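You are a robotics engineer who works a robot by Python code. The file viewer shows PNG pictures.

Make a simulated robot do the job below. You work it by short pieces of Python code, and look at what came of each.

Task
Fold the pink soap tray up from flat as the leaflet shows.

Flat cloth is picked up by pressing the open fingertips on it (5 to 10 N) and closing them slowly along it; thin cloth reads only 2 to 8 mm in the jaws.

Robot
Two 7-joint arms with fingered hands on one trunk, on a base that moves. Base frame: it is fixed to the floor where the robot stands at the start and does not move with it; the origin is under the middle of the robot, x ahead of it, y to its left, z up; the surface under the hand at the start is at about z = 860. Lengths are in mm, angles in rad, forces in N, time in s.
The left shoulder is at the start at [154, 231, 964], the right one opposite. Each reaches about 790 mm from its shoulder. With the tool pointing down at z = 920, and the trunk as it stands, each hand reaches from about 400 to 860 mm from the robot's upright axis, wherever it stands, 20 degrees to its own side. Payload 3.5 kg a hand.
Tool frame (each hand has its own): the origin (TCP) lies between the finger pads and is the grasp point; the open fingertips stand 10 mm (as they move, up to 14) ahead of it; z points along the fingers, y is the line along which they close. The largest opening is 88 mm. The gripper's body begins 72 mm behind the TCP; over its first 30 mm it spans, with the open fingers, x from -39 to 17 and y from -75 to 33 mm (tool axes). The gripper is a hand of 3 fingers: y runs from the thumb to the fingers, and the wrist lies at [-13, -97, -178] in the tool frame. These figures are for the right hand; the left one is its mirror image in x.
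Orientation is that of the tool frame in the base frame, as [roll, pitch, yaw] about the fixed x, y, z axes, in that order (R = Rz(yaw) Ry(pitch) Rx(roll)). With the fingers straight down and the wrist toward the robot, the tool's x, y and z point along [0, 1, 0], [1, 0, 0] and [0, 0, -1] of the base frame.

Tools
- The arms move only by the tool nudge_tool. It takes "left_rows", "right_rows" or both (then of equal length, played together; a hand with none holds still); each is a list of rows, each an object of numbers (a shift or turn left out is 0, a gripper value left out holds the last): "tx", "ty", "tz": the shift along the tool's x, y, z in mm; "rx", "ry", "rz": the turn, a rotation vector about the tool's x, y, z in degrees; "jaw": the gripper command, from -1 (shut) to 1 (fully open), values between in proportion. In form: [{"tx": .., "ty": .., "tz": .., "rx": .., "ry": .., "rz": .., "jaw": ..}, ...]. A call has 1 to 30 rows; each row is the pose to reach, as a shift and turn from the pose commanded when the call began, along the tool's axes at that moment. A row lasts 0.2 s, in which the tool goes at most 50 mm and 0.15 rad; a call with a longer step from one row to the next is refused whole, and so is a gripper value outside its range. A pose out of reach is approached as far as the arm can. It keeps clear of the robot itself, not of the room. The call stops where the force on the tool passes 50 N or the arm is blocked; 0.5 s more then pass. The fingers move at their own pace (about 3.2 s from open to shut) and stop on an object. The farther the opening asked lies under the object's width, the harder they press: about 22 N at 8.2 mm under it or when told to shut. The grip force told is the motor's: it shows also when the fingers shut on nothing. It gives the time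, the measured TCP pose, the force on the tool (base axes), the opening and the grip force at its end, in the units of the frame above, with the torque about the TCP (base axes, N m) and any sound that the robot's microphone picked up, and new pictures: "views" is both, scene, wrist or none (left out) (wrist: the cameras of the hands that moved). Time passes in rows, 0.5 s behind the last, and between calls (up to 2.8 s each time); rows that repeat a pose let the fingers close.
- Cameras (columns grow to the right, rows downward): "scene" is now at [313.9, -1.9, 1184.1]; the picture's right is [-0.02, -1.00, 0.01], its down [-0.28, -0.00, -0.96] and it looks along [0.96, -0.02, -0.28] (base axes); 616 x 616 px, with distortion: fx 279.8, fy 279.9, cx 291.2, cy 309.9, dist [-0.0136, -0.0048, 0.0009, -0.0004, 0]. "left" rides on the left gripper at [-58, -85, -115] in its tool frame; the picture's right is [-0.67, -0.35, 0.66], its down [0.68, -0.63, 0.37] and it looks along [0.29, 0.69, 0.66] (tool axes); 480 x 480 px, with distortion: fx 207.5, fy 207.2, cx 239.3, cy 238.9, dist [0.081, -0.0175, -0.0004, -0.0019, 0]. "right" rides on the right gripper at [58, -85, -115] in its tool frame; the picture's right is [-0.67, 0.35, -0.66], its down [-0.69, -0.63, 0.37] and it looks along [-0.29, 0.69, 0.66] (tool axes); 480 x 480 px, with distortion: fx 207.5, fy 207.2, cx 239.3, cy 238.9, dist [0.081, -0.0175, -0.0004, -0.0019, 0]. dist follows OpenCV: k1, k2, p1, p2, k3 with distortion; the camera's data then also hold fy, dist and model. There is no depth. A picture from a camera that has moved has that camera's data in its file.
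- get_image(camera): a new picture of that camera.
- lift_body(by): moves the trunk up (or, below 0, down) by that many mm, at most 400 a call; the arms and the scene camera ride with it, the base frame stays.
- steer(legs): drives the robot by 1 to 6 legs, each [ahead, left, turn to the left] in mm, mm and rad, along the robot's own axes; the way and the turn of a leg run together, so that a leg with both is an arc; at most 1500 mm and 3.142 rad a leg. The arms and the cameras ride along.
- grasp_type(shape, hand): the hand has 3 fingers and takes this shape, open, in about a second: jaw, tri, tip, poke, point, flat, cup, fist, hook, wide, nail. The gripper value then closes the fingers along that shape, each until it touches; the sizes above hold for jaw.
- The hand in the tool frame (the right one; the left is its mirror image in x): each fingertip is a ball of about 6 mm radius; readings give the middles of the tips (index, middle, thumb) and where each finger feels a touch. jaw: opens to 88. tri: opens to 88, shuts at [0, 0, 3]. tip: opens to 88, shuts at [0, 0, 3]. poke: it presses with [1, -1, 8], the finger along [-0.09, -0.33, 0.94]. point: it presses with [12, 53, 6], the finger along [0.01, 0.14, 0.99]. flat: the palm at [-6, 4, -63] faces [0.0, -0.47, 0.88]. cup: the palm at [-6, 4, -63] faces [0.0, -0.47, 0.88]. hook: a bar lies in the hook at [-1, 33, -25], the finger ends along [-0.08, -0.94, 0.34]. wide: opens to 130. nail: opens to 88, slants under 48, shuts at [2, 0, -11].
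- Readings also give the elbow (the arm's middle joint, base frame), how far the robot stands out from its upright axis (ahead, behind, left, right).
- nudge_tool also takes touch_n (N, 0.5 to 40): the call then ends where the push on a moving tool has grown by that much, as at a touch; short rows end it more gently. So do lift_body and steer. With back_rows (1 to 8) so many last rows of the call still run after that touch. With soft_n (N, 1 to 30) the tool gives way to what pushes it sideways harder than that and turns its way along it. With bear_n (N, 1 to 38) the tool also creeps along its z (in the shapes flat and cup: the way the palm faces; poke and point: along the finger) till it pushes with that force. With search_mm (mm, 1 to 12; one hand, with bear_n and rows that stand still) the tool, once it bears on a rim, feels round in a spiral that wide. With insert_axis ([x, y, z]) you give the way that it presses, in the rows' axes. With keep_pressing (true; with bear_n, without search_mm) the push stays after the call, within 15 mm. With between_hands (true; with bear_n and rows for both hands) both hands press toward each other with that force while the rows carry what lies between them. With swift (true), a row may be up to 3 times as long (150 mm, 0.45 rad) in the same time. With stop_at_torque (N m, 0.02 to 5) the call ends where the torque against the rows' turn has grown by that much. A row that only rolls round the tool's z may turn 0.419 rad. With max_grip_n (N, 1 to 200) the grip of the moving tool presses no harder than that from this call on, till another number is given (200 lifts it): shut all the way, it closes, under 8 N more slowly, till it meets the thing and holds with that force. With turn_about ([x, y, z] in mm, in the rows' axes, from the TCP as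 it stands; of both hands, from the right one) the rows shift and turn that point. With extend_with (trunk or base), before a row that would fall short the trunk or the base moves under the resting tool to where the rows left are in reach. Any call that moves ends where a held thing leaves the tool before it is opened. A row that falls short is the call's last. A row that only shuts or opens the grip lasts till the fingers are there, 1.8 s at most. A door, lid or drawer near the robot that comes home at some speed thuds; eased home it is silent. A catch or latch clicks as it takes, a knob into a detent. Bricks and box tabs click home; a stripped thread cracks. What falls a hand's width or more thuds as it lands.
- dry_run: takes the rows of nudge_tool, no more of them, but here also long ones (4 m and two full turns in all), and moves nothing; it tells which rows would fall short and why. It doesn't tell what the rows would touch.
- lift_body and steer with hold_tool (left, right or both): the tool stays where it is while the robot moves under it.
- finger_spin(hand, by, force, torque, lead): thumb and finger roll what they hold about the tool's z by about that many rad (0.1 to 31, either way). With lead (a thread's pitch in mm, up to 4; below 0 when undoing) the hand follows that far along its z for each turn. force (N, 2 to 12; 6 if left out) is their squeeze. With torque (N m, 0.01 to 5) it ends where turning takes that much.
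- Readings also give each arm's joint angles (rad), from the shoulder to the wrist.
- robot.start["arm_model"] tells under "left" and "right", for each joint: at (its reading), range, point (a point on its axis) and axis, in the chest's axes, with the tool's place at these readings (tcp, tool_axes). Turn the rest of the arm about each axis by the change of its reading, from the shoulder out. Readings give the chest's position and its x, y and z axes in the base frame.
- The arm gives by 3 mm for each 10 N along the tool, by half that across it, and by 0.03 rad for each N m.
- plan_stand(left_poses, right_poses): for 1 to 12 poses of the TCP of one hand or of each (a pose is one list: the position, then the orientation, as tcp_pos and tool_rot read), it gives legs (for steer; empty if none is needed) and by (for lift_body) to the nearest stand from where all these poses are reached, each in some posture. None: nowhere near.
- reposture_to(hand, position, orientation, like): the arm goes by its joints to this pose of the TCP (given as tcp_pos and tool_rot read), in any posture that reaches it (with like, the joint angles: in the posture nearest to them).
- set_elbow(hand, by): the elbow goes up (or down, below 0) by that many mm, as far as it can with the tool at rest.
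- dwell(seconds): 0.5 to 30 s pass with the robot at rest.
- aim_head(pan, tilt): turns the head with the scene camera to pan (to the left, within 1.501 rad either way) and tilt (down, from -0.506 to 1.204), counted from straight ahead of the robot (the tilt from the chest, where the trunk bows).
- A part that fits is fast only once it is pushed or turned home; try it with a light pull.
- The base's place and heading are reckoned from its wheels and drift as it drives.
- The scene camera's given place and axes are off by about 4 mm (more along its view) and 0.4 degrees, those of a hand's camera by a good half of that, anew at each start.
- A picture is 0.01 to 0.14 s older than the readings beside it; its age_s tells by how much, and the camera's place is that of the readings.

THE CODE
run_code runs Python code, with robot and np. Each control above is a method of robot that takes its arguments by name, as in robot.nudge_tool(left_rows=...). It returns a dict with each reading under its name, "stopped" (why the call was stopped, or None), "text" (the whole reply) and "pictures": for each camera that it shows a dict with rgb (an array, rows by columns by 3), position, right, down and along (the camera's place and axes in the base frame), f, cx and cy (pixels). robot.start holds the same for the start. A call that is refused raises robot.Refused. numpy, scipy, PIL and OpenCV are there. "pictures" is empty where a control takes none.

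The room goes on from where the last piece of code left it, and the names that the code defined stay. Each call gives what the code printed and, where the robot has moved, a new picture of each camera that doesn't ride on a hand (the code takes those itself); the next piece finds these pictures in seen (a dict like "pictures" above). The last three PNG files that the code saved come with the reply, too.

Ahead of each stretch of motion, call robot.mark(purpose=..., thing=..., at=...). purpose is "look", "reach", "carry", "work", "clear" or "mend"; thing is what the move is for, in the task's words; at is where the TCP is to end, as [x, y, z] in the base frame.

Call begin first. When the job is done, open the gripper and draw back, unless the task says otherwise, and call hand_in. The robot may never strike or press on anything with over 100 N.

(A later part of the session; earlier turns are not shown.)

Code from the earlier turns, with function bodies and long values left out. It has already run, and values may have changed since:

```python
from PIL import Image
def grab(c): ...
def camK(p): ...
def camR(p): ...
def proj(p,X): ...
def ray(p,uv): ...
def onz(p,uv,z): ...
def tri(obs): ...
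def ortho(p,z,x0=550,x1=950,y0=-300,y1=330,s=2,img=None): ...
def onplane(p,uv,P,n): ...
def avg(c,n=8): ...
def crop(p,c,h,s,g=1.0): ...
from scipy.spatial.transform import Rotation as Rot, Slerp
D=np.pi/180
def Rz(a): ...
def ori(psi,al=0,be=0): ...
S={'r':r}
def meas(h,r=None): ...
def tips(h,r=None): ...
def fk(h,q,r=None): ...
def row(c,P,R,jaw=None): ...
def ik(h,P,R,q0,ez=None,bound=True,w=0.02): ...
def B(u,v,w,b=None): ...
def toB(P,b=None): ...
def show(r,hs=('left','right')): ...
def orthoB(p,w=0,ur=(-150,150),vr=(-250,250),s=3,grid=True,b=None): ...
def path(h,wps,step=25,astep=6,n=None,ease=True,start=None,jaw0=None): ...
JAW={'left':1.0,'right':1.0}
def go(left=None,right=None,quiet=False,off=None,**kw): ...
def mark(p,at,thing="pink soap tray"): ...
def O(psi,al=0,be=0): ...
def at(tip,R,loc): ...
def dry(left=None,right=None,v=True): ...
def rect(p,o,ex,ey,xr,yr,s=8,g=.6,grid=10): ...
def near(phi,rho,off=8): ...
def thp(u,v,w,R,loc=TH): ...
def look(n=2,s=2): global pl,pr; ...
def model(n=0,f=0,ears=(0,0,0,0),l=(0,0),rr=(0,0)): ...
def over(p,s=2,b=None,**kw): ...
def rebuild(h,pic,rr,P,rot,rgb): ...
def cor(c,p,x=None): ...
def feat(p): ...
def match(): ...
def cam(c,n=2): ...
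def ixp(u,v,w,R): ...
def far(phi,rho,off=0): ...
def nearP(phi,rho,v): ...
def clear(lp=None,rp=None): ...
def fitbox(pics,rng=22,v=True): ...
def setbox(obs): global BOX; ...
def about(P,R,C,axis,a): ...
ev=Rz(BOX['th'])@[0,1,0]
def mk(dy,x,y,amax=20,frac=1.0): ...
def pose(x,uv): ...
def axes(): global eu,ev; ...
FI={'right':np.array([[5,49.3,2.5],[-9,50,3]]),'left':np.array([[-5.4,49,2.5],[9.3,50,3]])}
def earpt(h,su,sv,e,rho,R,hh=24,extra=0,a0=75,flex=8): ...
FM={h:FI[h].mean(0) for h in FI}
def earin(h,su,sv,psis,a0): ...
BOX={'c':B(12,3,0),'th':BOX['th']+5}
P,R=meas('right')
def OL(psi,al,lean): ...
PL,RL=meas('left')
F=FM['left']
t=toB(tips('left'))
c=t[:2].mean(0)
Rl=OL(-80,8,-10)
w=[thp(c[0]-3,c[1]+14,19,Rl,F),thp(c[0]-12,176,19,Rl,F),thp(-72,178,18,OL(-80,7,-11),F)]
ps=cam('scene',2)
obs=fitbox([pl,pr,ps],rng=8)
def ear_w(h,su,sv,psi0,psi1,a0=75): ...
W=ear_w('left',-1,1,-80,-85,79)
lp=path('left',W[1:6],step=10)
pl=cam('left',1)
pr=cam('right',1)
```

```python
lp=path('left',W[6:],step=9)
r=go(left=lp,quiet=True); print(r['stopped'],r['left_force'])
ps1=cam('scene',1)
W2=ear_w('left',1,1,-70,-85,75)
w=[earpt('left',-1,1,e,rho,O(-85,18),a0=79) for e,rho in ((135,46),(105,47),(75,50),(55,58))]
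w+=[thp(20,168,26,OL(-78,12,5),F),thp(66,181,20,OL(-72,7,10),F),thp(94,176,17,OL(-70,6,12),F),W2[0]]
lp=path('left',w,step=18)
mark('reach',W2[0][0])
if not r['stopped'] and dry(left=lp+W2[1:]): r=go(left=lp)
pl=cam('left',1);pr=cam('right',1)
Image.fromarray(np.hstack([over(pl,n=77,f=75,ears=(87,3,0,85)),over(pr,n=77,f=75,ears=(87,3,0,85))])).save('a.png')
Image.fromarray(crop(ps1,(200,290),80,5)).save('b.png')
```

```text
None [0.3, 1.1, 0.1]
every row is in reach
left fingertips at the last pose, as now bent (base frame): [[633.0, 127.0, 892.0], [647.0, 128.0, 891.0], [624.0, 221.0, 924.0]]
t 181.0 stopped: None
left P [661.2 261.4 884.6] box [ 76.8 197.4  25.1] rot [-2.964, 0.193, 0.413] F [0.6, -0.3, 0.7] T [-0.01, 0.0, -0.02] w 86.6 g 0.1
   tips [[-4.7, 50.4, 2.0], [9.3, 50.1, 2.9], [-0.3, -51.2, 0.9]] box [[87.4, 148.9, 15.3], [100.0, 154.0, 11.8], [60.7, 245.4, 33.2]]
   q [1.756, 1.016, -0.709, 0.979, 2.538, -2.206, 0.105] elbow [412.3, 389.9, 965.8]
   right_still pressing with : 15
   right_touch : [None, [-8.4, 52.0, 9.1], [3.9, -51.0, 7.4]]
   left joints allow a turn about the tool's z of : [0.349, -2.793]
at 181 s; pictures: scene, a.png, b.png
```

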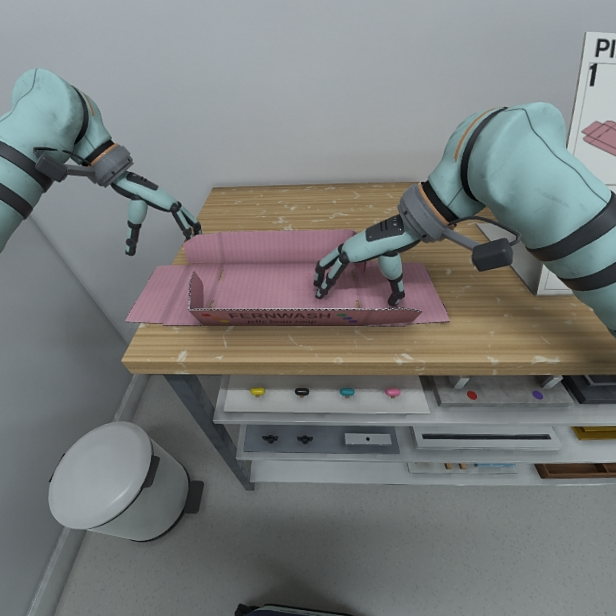

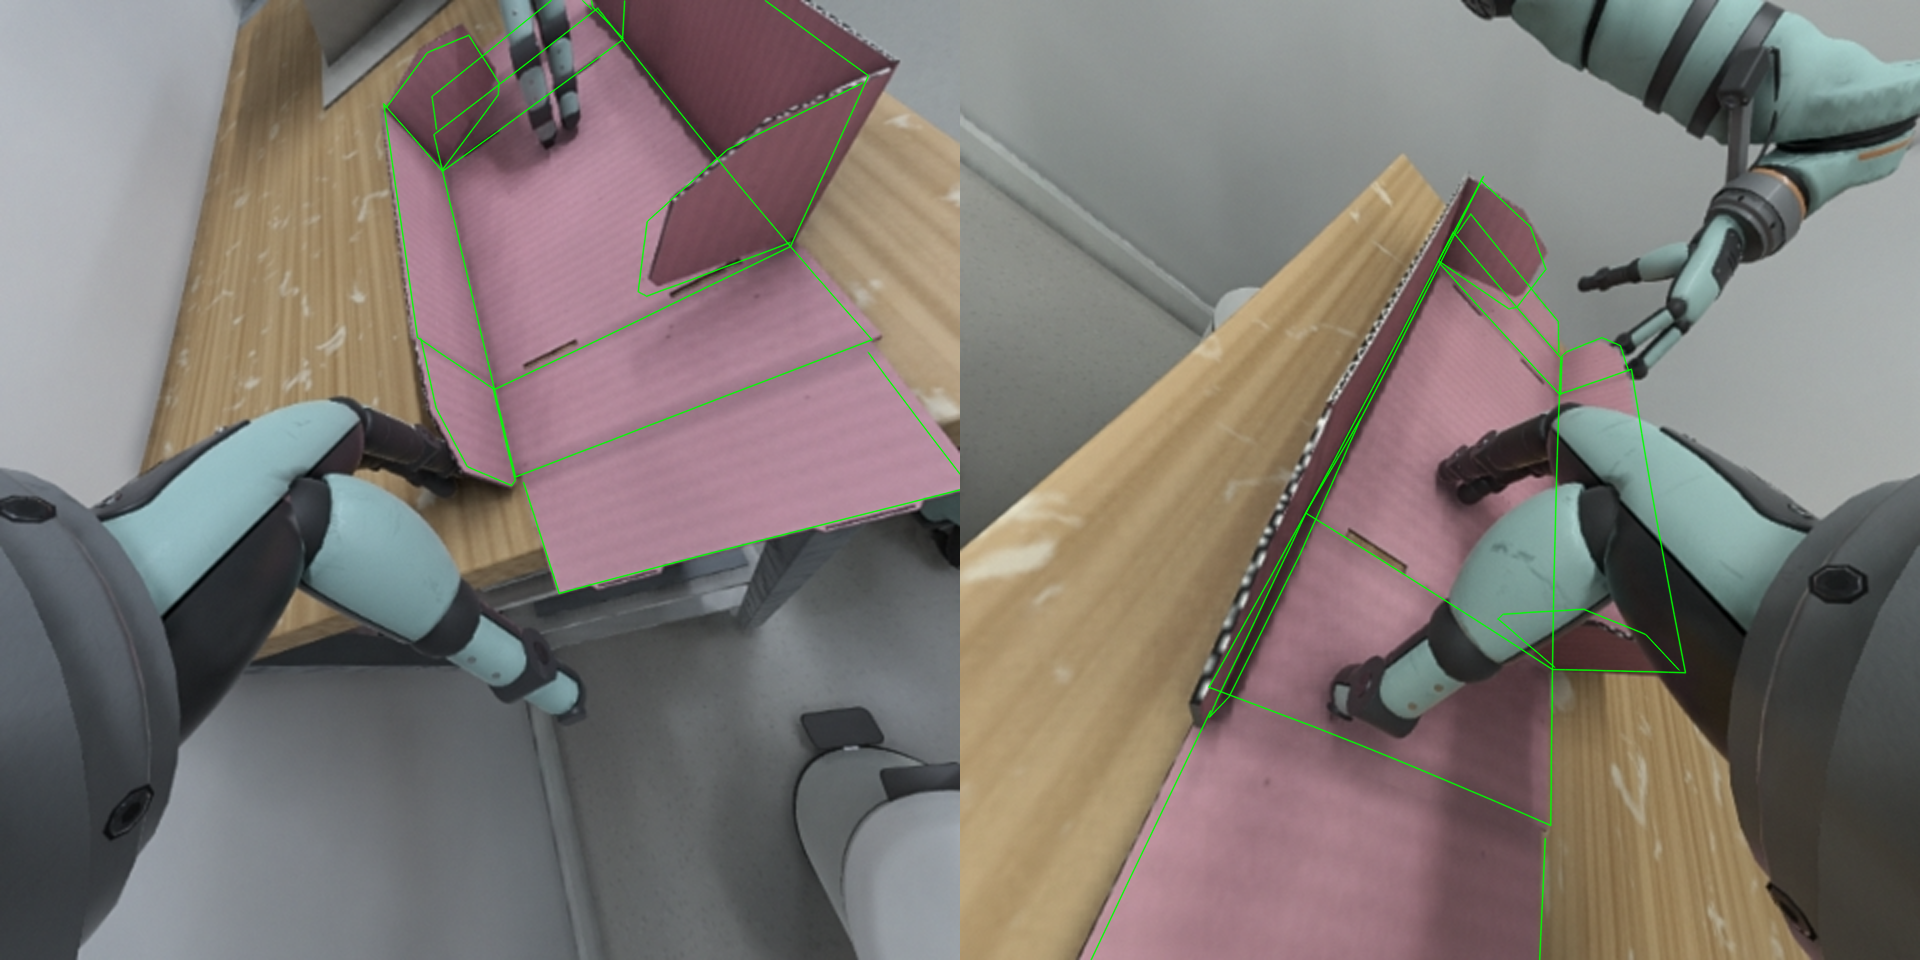

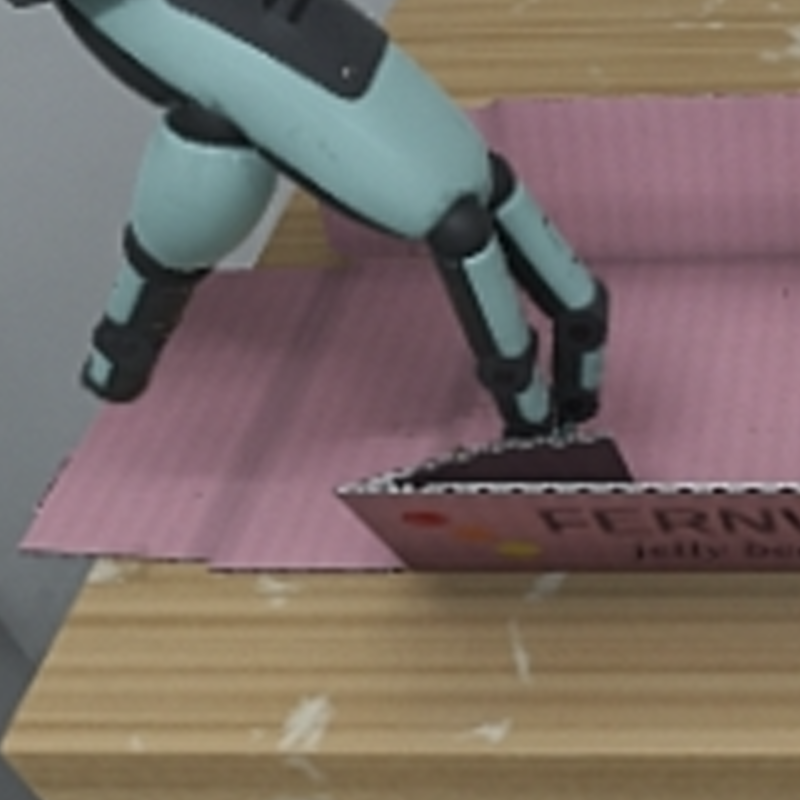

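```python
mark('work',W2[-1][0])
r=go(left=path('left',W2[1:5],step=9))
pl=cam('left',1);pr=cam('right',1)
Image.fromarray(np.hstack([over(pl,n=70,f=78,ears=(89,3,75,85)),over(pr,n=70,f=78,ears=(89,3,75,85))])).save('a.png')
```

```text
t 183.8 stopped: None
left P [612.2 230.2 901.1] box [ 26.  169.4  41.6] rot [-2.895, 0.103, 0.29] F [0.2, 1.1, 0.0] T [-0.06, -0.01, 0.02] w 86.2 g 0.1
   tips [[-4.8, 49.5, 1.6], [9.3, 50.1, 2.9], [-0.3, -51.2, 0.9]] box [[30.7, 121.6, 28.5], [44.3, 124.5, 25.7], [15.6, 218.2, 53.2]]
   q [1.737, 1.11, -0.728, 1.346, 2.578, -2.187, 0.227] elbow [396.5, 414.8, 974.8]
   left_touch : [None, [7.0, 60.1, -28.4], None]
   right_still pressing with : 15
   right_touch : [None, [-7.4, 51.0, 9.1], [3.6, -52.4, 6.9]]
   left joints allow a turn about the tool's z of : [0.349, -2.793]
at 184 s; pictures: scene, a.png
```

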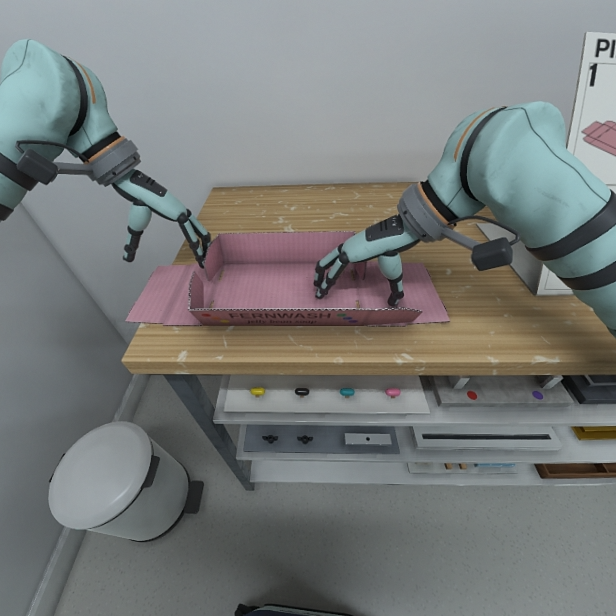

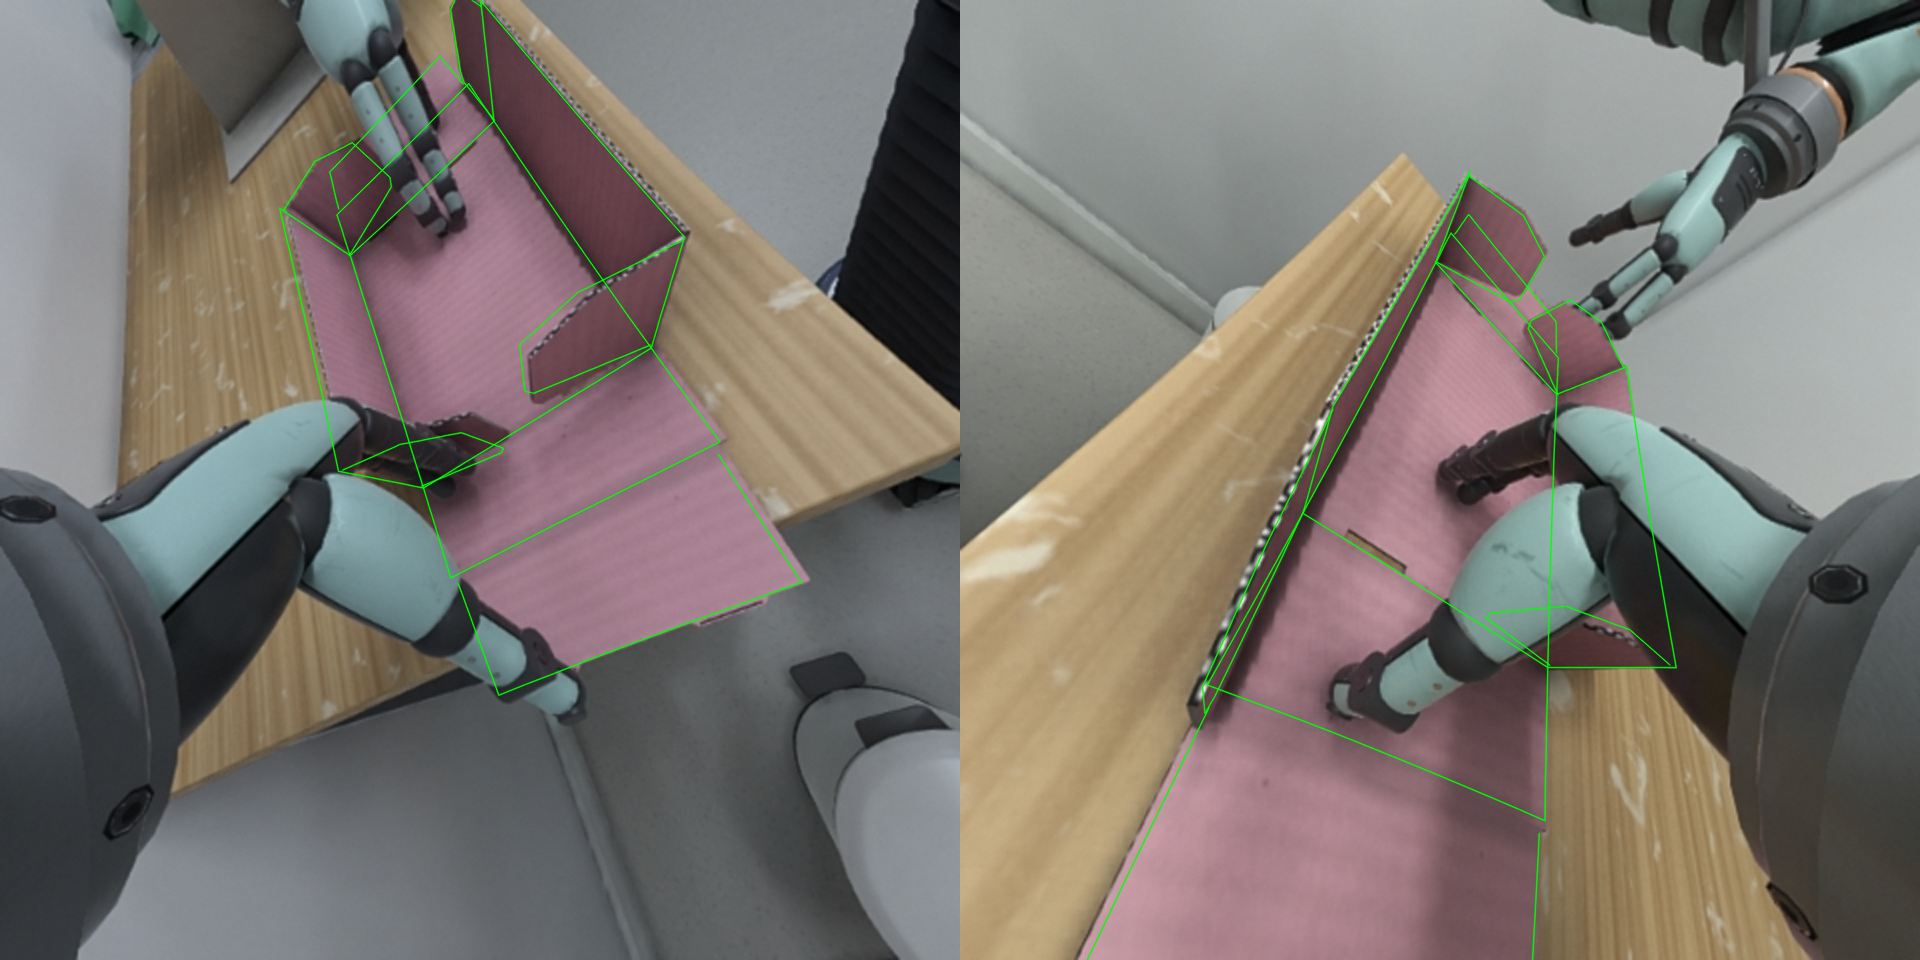

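```python
r=go(left=path('left',W2[5:],step=9),quiet=True); print(r['stopped'],r['left_force'])
w=[earpt('left',1,1,e,rho,O(-85,18),hh=hh) for e,rho,hh in ((135,46,24),(105,48,26),(80,52,30))]
w+=[thp(15,116,68,O(-86,15),F),thp(-8,85,66,O(-88,10),F),thp(-36,58,32,O(-90,3),F),thp(-50,54,15,O(-92,0),F)]
lp=path('left',w,step=14)
print(len(lp),clear(lp).min())
mark('reach',w[-1][0])
if not r['stopped'] and dry(left=lp): r=go(left=lp)
pl=cam('left',2);pr=cam('right',2);ps=cam('scene',2)
obs=fitbox([pl,pr,ps],rng=8); setbox(obs); axes()
Image.fromarray(np.hstack([over(pl,n=70,f=70,ears=(89,3,88,85)),over(pr,n=70,f=70,ears=(89,3,88,85))])).save('a.png')
```

```text
None [-0.2, -0.4, -0.5]
19 90.0
every row is in reach
left fingertips at the last pose, as now bent (base frame): [[537.0, 112.0, 875.0], [551.0, 111.0, 874.0], [540.0, 212.0, 876.0]]
t 192.8 stopped: None
left P [540.1 161.6 877.2] box [-50.3 105.4  17.7] rot [-3.141, 0.0, 0.026] F [0.5, -0.3, 0.3] T [0.01, -0.01, 0.01] w 86.2 g 0.0
   tips [[-4.8, 49.5, 1.6], [9.3, 50.1, 2.9], [-0.3, -51.2, 0.9]] box [[-56.9, 56.1, 16.1], [-42.8, 55.0, 14.8], [-48.7, 156.6, 16.8]]
   q [1.431, 1.11, -0.443, 1.803, 2.478, -1.895, 0.084] elbow [374.3, 436.5, 912.3]
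   right_still pressing with : 15
   right_touch : [None, [-8.2, 52.4, 9.6], [3.8, -51.0, 6.4]]
   left joints allow a turn about the tool's z of : [0.524, -3.142]
[[  35.   101.4   34.3  102.2    0.9]
 [ -35.  -101.4  -37.  -103.2    1. ]
 [ -35.  -101.4  -35.  -100.6    0.7]
 [  35.  -101.4   33.6 -100.9    0.9]]
[-1.05  0.07  0.02] [-0.4 -0.7  1.   1.9 -1.  -0.8  0.4 -0.4] {'c': array([595.85,  59.53, 859.5 ]), 'th': np.float64(3.6165444836027745)}
at 194 s; pictures: scene, a.png
```

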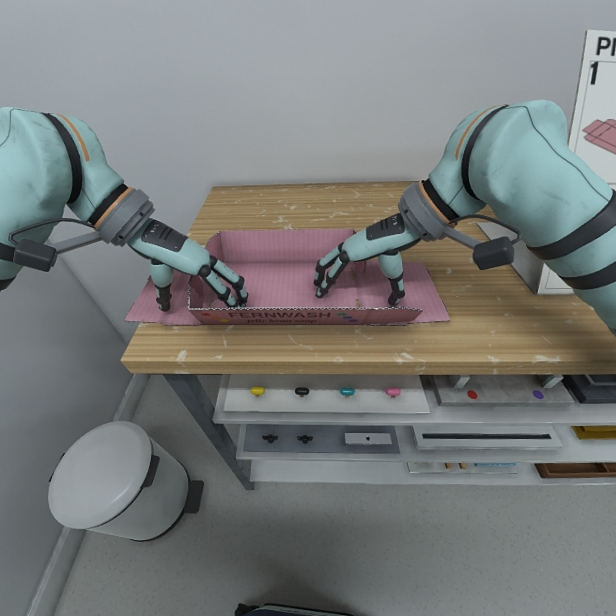

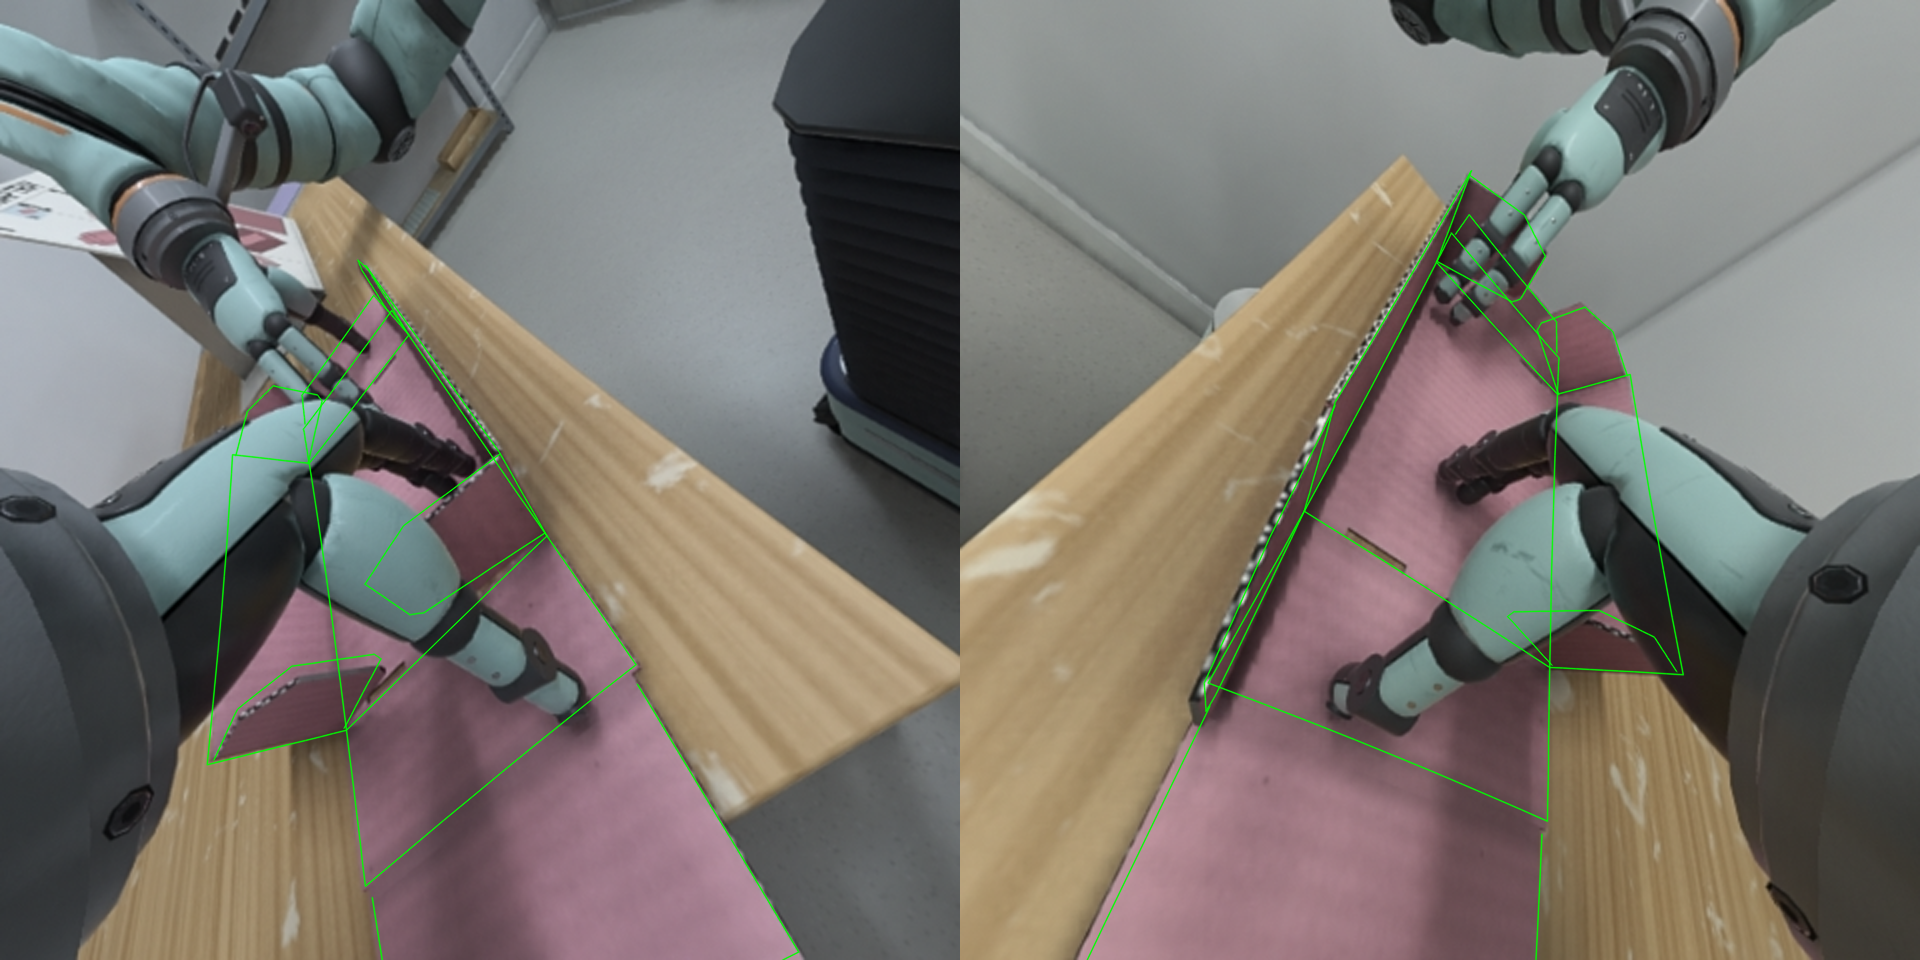

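```python
IXL=FI['left'][0]; IXR=FI['right'][0]
PR,RR=meas('right')
rp=path('right',[(PR+[0,0,7],RR),thp(-60,-55,15,O(88,0),IXR)],n=7)
lp=path('left',[thp(-62,56,15,O(-92,0),IXL)],n=7)
B1=dict(BOX); TB={'c':np.array([556,62,859.5]),'th':-9.0}
for f in (0.0,.1,.25,.42,.6,.76,.89,.97,1):
    BOX={'c':B1['c']*(1-f)+TB['c']*f,'th':B1['th']*(1-f)+TB['th']*f}
    lp.append(thp(-65,56,15,O(-92,0),IXL)); rp.append(thp(-65,-55,15,O(88+3*f,0),IXR))
for k in (3,9,15,18):
    lp.append(thp(-65+k,56-k*.3,15-k*.1,O(-92,-k/18),IXL)); rp.append(thp(-65+k*.4,-55,15+k*.6,O(91,0),IXR))
BOX=B1
if dry(left=lp,right=rp):
    mark('carry',rp[-1][0])
    r=go(left=lp,right=rp,off={'right':[0,0,-5]},quiet=True)
    BOX=dict(TB)
pl=cam('left',2);pr=cam('right',2);ps=cam('scene',2)
obs=fitbox([pl,pr,ps],rng=12); setbox(obs); axes(); show(r)
Image.fromarray(np.hstack([over(pl,n=70,f=70,ears=(89,3,88,85)),over(pr,n=70,f=70,ears=(89,3,88,85))])).save('a.png')
```

```text
every row is in reach
left fingertips at the last pose, as now bent (base frame): [[519.0, 119.0, 873.0], [532.0, 115.0, 872.0], [543.0, 216.0, 872.0]]
right fingertips at the last pose, as now bent (base frame): [[490.0, 18.0, 880.0], [504.0, 16.0, 879.0], [480.0, -78.0, 883.0]]
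[[ -35.   101.4  -39.    99.9    0.8]
 [  35.   101.4   31.6   99.2    0.9]
 [ -35.  -101.4  -36.4 -102.6    0.9]
 [  35.  -101.4   35.  -103.6    0.9]
 [ -35.  -101.4  -38.  -102.2    0.9]
 [ -35.   101.4  -35.7  100.6    0.9]]
[-2.09 -1.41  0.23] [ 1.5 -0.   0.9  0.9 -0.3 -0.4 -1.7  0.9  1.3 -0.7 -1.8 -0.7] {'c': array([553.72,  60.93, 859.5 ]), 'th': np.float64(-8.772744134306736)}
t 200.8 stopped: None
left P [534.9 165.5 873.8] box [-34.5 100.5  14.3] rot [3.127, 0.001, -0.195] F [-0.2, -1.3, -0.2] T [0.0, 0.02, 0.0] w 86.2 g 0.1
   tips [[-4.8, 49.5, 1.6], [9.3, 50.1, 2.9], [-0.3, -51.2, 0.9]] box [[-41.4, 51.2, 13.4], [-27.4, 50.0, 12.1], [-32.7, 151.6, 12.7]]
   q [1.435, 1.086, -0.443, 1.745, 2.637, -2.021, -0.063] elbow [383.5, 431.7, 908.7]
right P [487.5 -31.5 887.3] box [ -51.3 -101.4   27.8] rot [-3.129, -0.005, 3.007] F [-0.7, -0.2, -0.1] T [-0.03, 0.0, 0.02] w 82.3 g 0.1
   tips [[5.6, 50.2, 2.0], [-9.7, 49.6, 2.6], [0.0, -50.1, 0.8]] box [[-57.9, -51.4, 25.2], [-42.6, -51.7, 24.5], [-50.4, -151.5, 27.6]]
   q [1.669, 0.927, -0.672, 2.011, 2.201, -1.695, 0.524] elbow [421.2, -372.7, 937.0]
   left joints allow a turn about the tool's z of : [0.175, -3.316]
   right joints allow a turn about the tool's z of : [2.443, -0.873]
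at 201 s; pictures: scene, a.png
```

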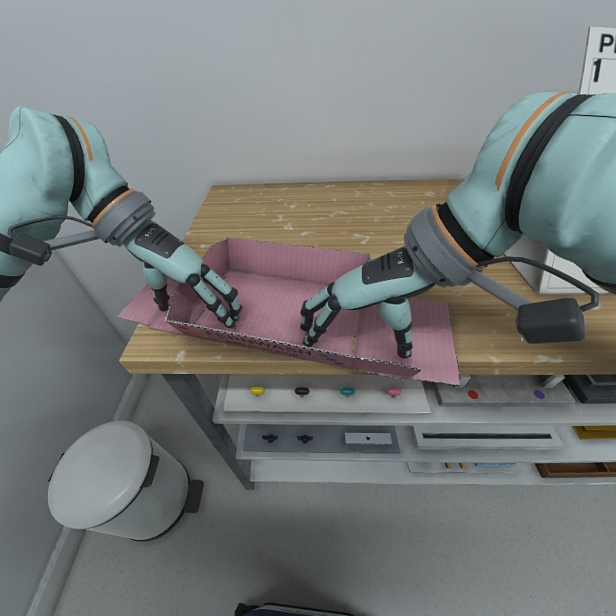

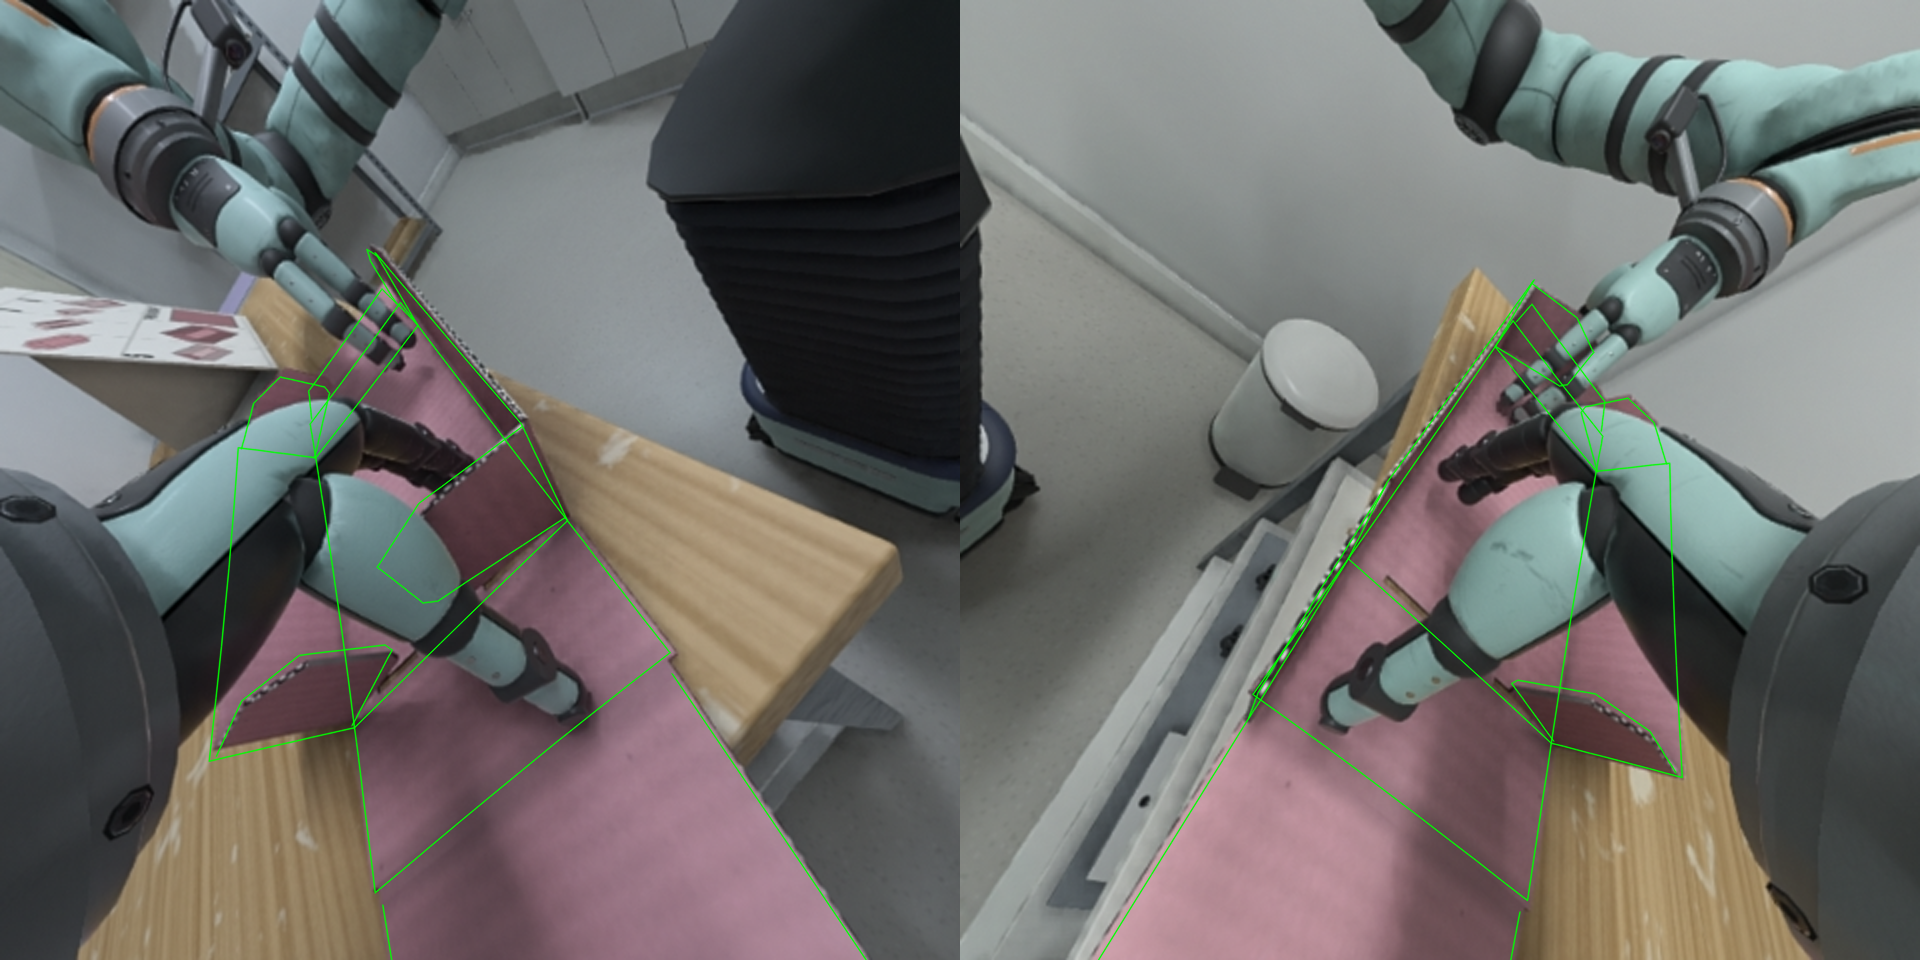

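```python
P,R=meas('left'); mark('work',P-[0,0,5])
r=go(left=[(P,R)]*5,bear_n=16,keep_pressing=True)
FR=FM['right']
W3=ear_w('right',-1,-1,88,88,71)
w=[thp(-46,-140,26,OL(90,3,-4),FR),thp(-62,-183,23,OL(88,5,-9),FR),thp(-95,-178,17,OL(88,6,-12),FR),W3[0]]
rp=path('right',w,step=20)
mark('mend',W3[-1][0])
if dry(right=rp+W3[1:]): r=go(right=rp)
pl=cam('left',2);pr=cam('right',2);ps=cam('scene',2)
obs=fitbox([pl,pr,ps],rng=8); setbox(obs); axes()
Image.fromarray(np.hstack([over(pl,n=70,f=70,ears=(89,3,88,85)),over(pr,n=70,f=70,ears=(89,3,88,85))])).save('a.png')
```

```text
t 202.0 stopped: None
left P [534.5 165.7 869.3] box [-35.  100.6   9.8] rot [3.108, -0.007, -0.195] F [0.7, 2.1, 16.9] T [-0.31, 0.0, 0.01] w 84.9 g 0.0
   tips [[-4.8, 49.5, 1.6], [9.0, 49.0, 3.3], [-0.3, -51.2, 0.9]] box [[-41.8, 51.3, 9.8], [-28.0, 51.2, 8.2], [-33.1, 151.7, 7.2]]
   q [1.407, 1.08, -0.428, 1.747, 2.623, -2.002, -0.086] elbow [376.6, 431.0, 902.2]
   left_mean force : [1.13, 2.12, 11.41]
   left_still pressing with : 16
   left_touch : [None, [8.2, 52.4, 9.0], [-0.6, -51.0, 4.7]]
   right_mean force : [0.32, 0.01, 0.07]
   left joints allow a turn about the tool's z of : [0.349, -3.316]
every row is in reach
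right fingertips at the last pose, as now bent (base frame): [[489.0, 5.0, 893.0], [503.0, 2.0, 892.0], [476.0, -89.0, 925.0]]
t 205.1 stopped: None
right P [ 425.7 -124.   879.1] box [ -98.3 -202.3   19.6] rot [-3.046, 0.213, 2.944] F [-0.5, -1.0, -0.1] T [-0.01, 0.01, 0.03] w 82.3 g 0.0
   tips [[5.6, 50.2, 2.0], [-9.7, 49.6, 2.6], [0.0, -50.1, 0.8]] box [[-100.1, -152.4, 11.8], [-85.1, -153.7, 14.5], [-101.4, -252.2, 23.5]]
   q [1.534, 1.281, -0.503, 2.438, 2.197, -1.686, 0.627] elbow [353.0, -460.4, 955.7]
   left_still pressing with : 16
   left_touch : [None, [7.0, 51.5, 9.0], [0.2, -51.2, 6.6]]
   right joints allow a turn about the tool's z of : [0.175, -1.047]
[[ -35.   101.4  -34.   101.2    0.9]
 [  35.   101.4   37.3  100.6    0.8]
 [ -35.  -101.4  -36.7 -100.9    0.9]
 [ -35.   101.4  -33.   101.9    0.9]
 [  35.  -101.4   34.  -101.9    1. ]]
[ 0.19 -0.22 -0.87] [ 0.8  0.5 -0.6  0.1  0.4 -0.2 -0.2 -0.2 -0.3 -0.2] {'c': array([553.87,  60.68, 859.5 ]), 'th': np.float64(-9.64070760938666)}
at 206 s; pictures: scene, a.png
```

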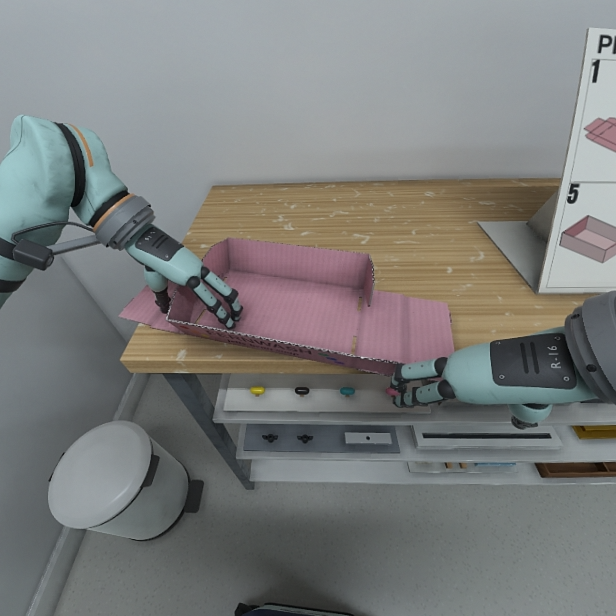

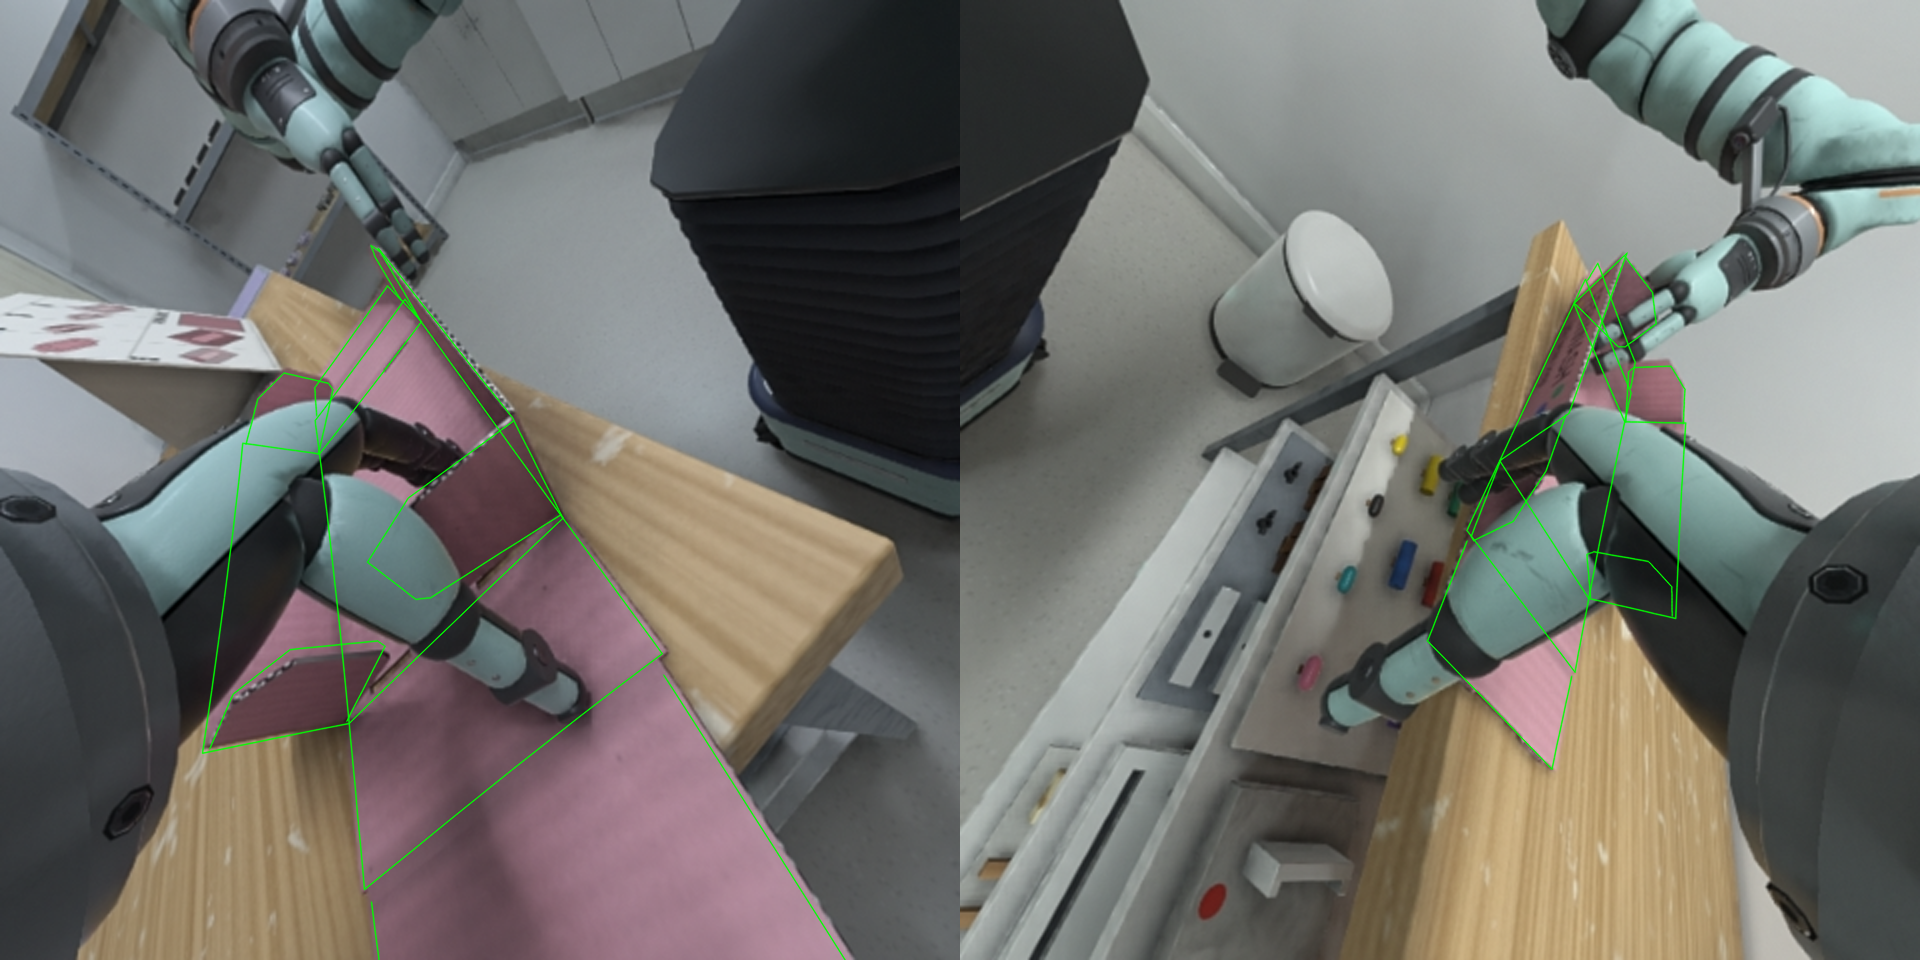

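```python
W3=ear_w('right',-1,-1,89,89,73)
mark('work',W3[-1][0])
r=go(right=path('right',W3[1:4],step=8))
pl=cam('left',1);pr=cam('right',1)
Image.fromarray(np.hstack([over(pl,n=76,f=70,ears=(89,55,88,85)),over(pr,n=76,f=70,ears=(89,55,88,85))])).save('a.png')
```

```text
t 209.0 stopped: None
right P [ 476.4 -112.4  894.2] box [ -47.4 -183.6   34.7] rot [-2.965, 0.156, 2.96] F [-1.2, -1.1, -0.6] T [0.01, -0.01, -0.01] w 82.2 g 0.0
   tips [[5.6, 50.2, 2.0], [-9.7, 49.6, 2.6], [0.0, -50.1, 0.8]] box [[-50.6, -134.5, 23.2], [-35.4, -135.4, 25.1], [-49.3, -233.1, 42.6]]
   q [1.696, 1.161, -0.661, 2.171, 2.278, -1.817, 0.574] elbow [387.9, -427.4, 967.9]
   left_still pressing with : 16
   left_touch : [None, [8.0, 54.5, 9.1], [-3.4, -55.2, 5.9]]
   right_touch : [None, [-10.6, 59.7, -27.7], None]
   right joints allow a turn about the tool's z of : [2.094, -0.873]
at 209 s; pictures: scene, a.png
```

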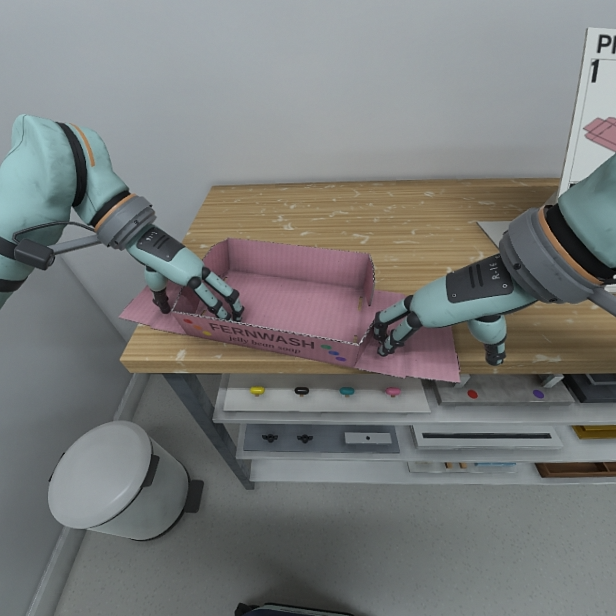

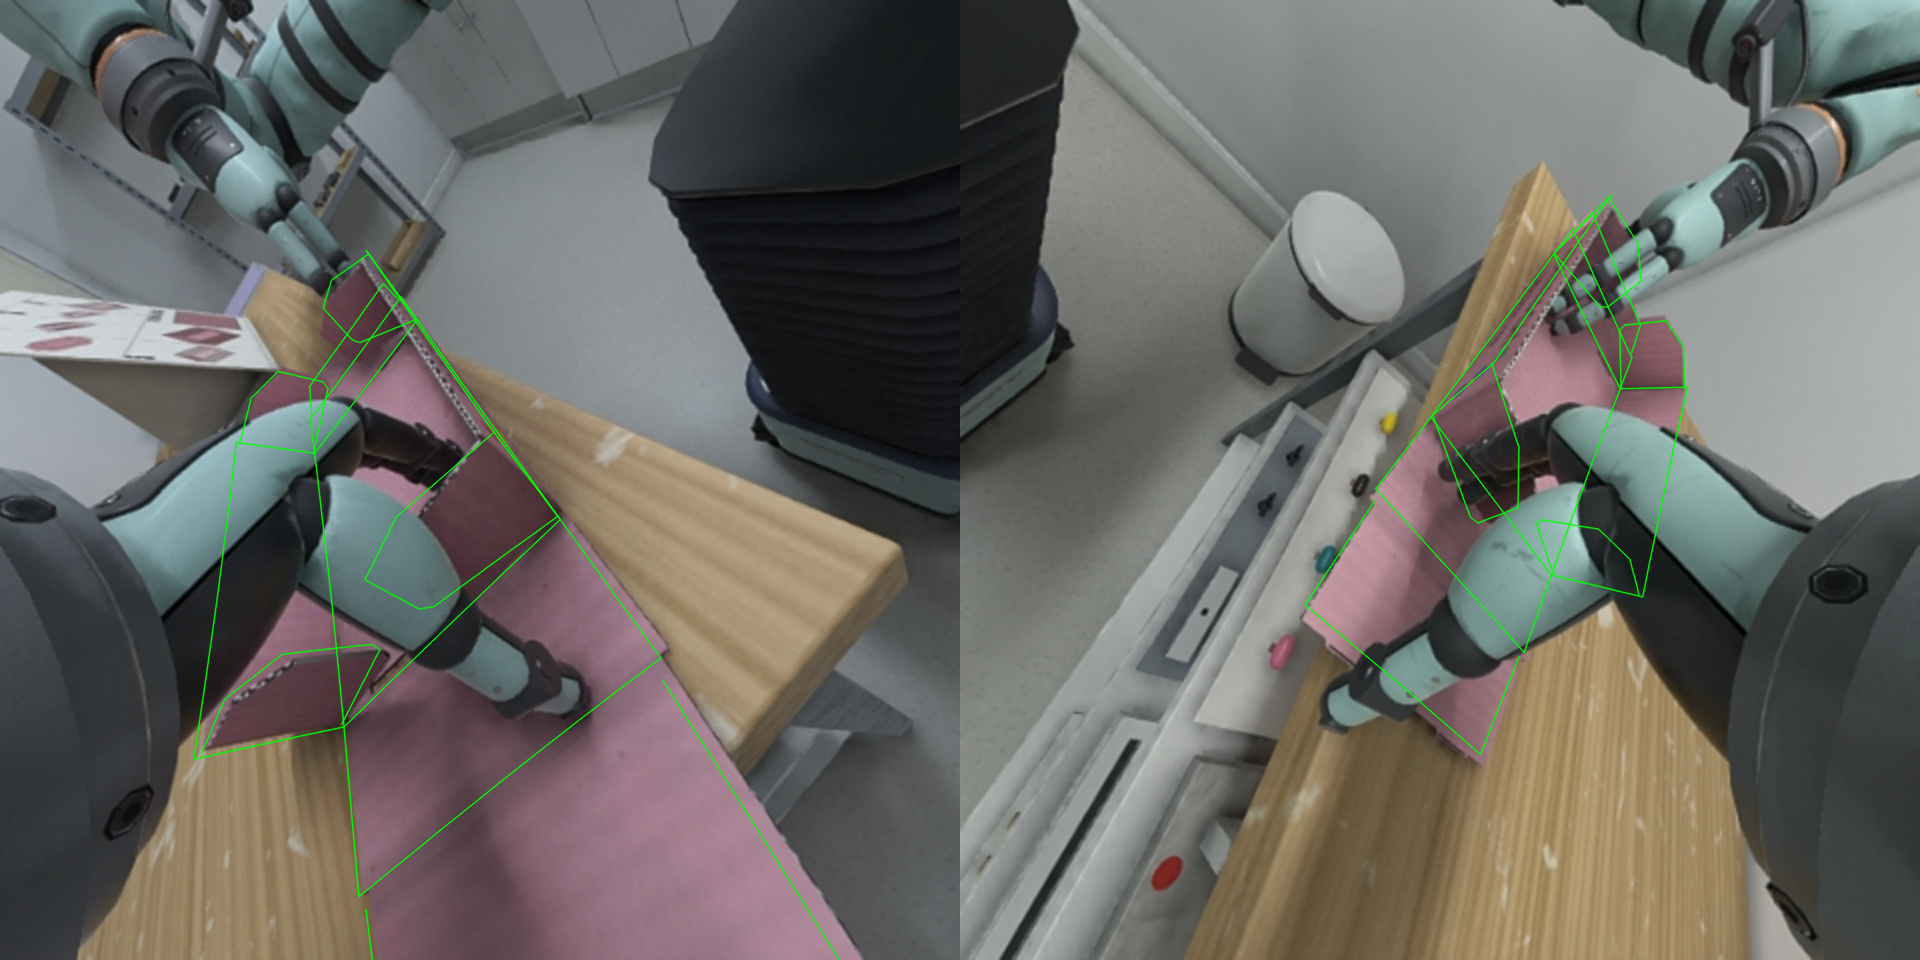

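```python
r=go(right=path('right',W3[4:],step=9),quiet=True); print(r['stopped'],r['right_force'])
w=[earpt('right',-1,-1,e,rho,O(89,al),hh=hh,a0=72) for e,rho,hh,al in ((135,46,24,18),(105,47,25,17),(75,50,28,12))]
w+=[(B(-48,-196,52),O(86,2))]
rp=path('right',w,step=15)
mark('clear',w[-1][0])
r=go(right=rp,quiet=True)
TH=np.array([0,-28.8,-11.2]); Rn=O(78,-19)
mark('reach',thp(-52,-211,-9,Rn,TH)[0])
r=robot.grasp_type(shape='nail',hand='right'); S['r']=r; JAW['right']=1.0
rp=path('right',[thp(-55,-229,34,O(82,-10),TH)+(0.3,),thp(-56,-230,16,Rn,TH)+(0.02,)],n=10)
def endp(sv,u,phi,rho,R,loc,off=8):
    a=phi*D; return thp(u,sv*(105+rho*np.cos(a)+off*np.sin(a)),1+rho*np.sin(a)-off*np.cos(a),R,loc)
if dry(right=rp+[thp(-52,-211,-9,Rn,TH),endp(-1,-45,50,99,O(84,-12),TH),endp(-1,-40,100,96,O(88,-3),TH)]): r=go(right=rp)
pl=cam('left',2);pr=cam('right',2);ps=cam('scene',2)
obs=fitbox([pl,pr,ps],rng=8); setbox(obs); axes()
Image.fromarray(np.hstack([over(pl,n=70,f=72,ears=(89,88,88,85)),over(pr,n=70,f=72,ears=(89,88,88,85))])).save('a.png')
Image.fromarray(orthoB(ps,1,(-110,110),(-260,-60),s=4)).save('b.png')
```

```text
None [0.2, 1.1, 0.1]
every row is in reach
right fingertips at the last pose, as now bent (base frame): [[515.0, 49.0, 948.0], [512.0, -4.0, 986.0], [496.0, -46.0, 943.0]]
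t 220.7 stopped: None
right P [ 472.4 -127.4  874.3] box [ -48.8 -199.1   14.8] rot [2.805, 0.001, 2.766] F [-0.8, 0.1, -0.3] T [-0.01, 0.01, 0.03] w 43.7 g 0.0
   tips [[0.1, 27.9, -11.1], [-6.0, -3.0, -40.1], [1.2, -27.6, -11.0]] box [[-44.3, -176.9, 34.5], [-46.3, -216.0, 51.7], [-56.1, -227.9, 16.1]]
   q [0.995, 1.218, -0.131, 2.311, 2.037, -1.293, 0.33] elbow [301.6, -487.5, 868.8]
   left_still pressing with : 16
   left_touch : [None, [8.6, 52.2, 9.9], [-2.8, -52.9, 6.8]]
   right joints allow a turn about the tool's z of : [0.524, -1.222]
[[ -35.   101.4  -37.7  101.9    0.9]
 [  35.   101.4   33.   102.2    0.8]
 [ -35.  -101.4  -34.  -102.9    0.9]
 [ -35.   101.4  -35.4  100.2    0.9]
 [  35.  -101.4   36.3 -102.2    0.9]]
[-0.29 -0.35  0.77] [ 1.  -1.3  0.4 -0.7  0.1  0.7 -1.3  0.3 -0.2  1. ] {'c': array([553.52,  60.38, 859.5 ]), 'th': np.float64(-8.867114770572037)}
at 221 s; pictures: scene, a.png, b.png
```

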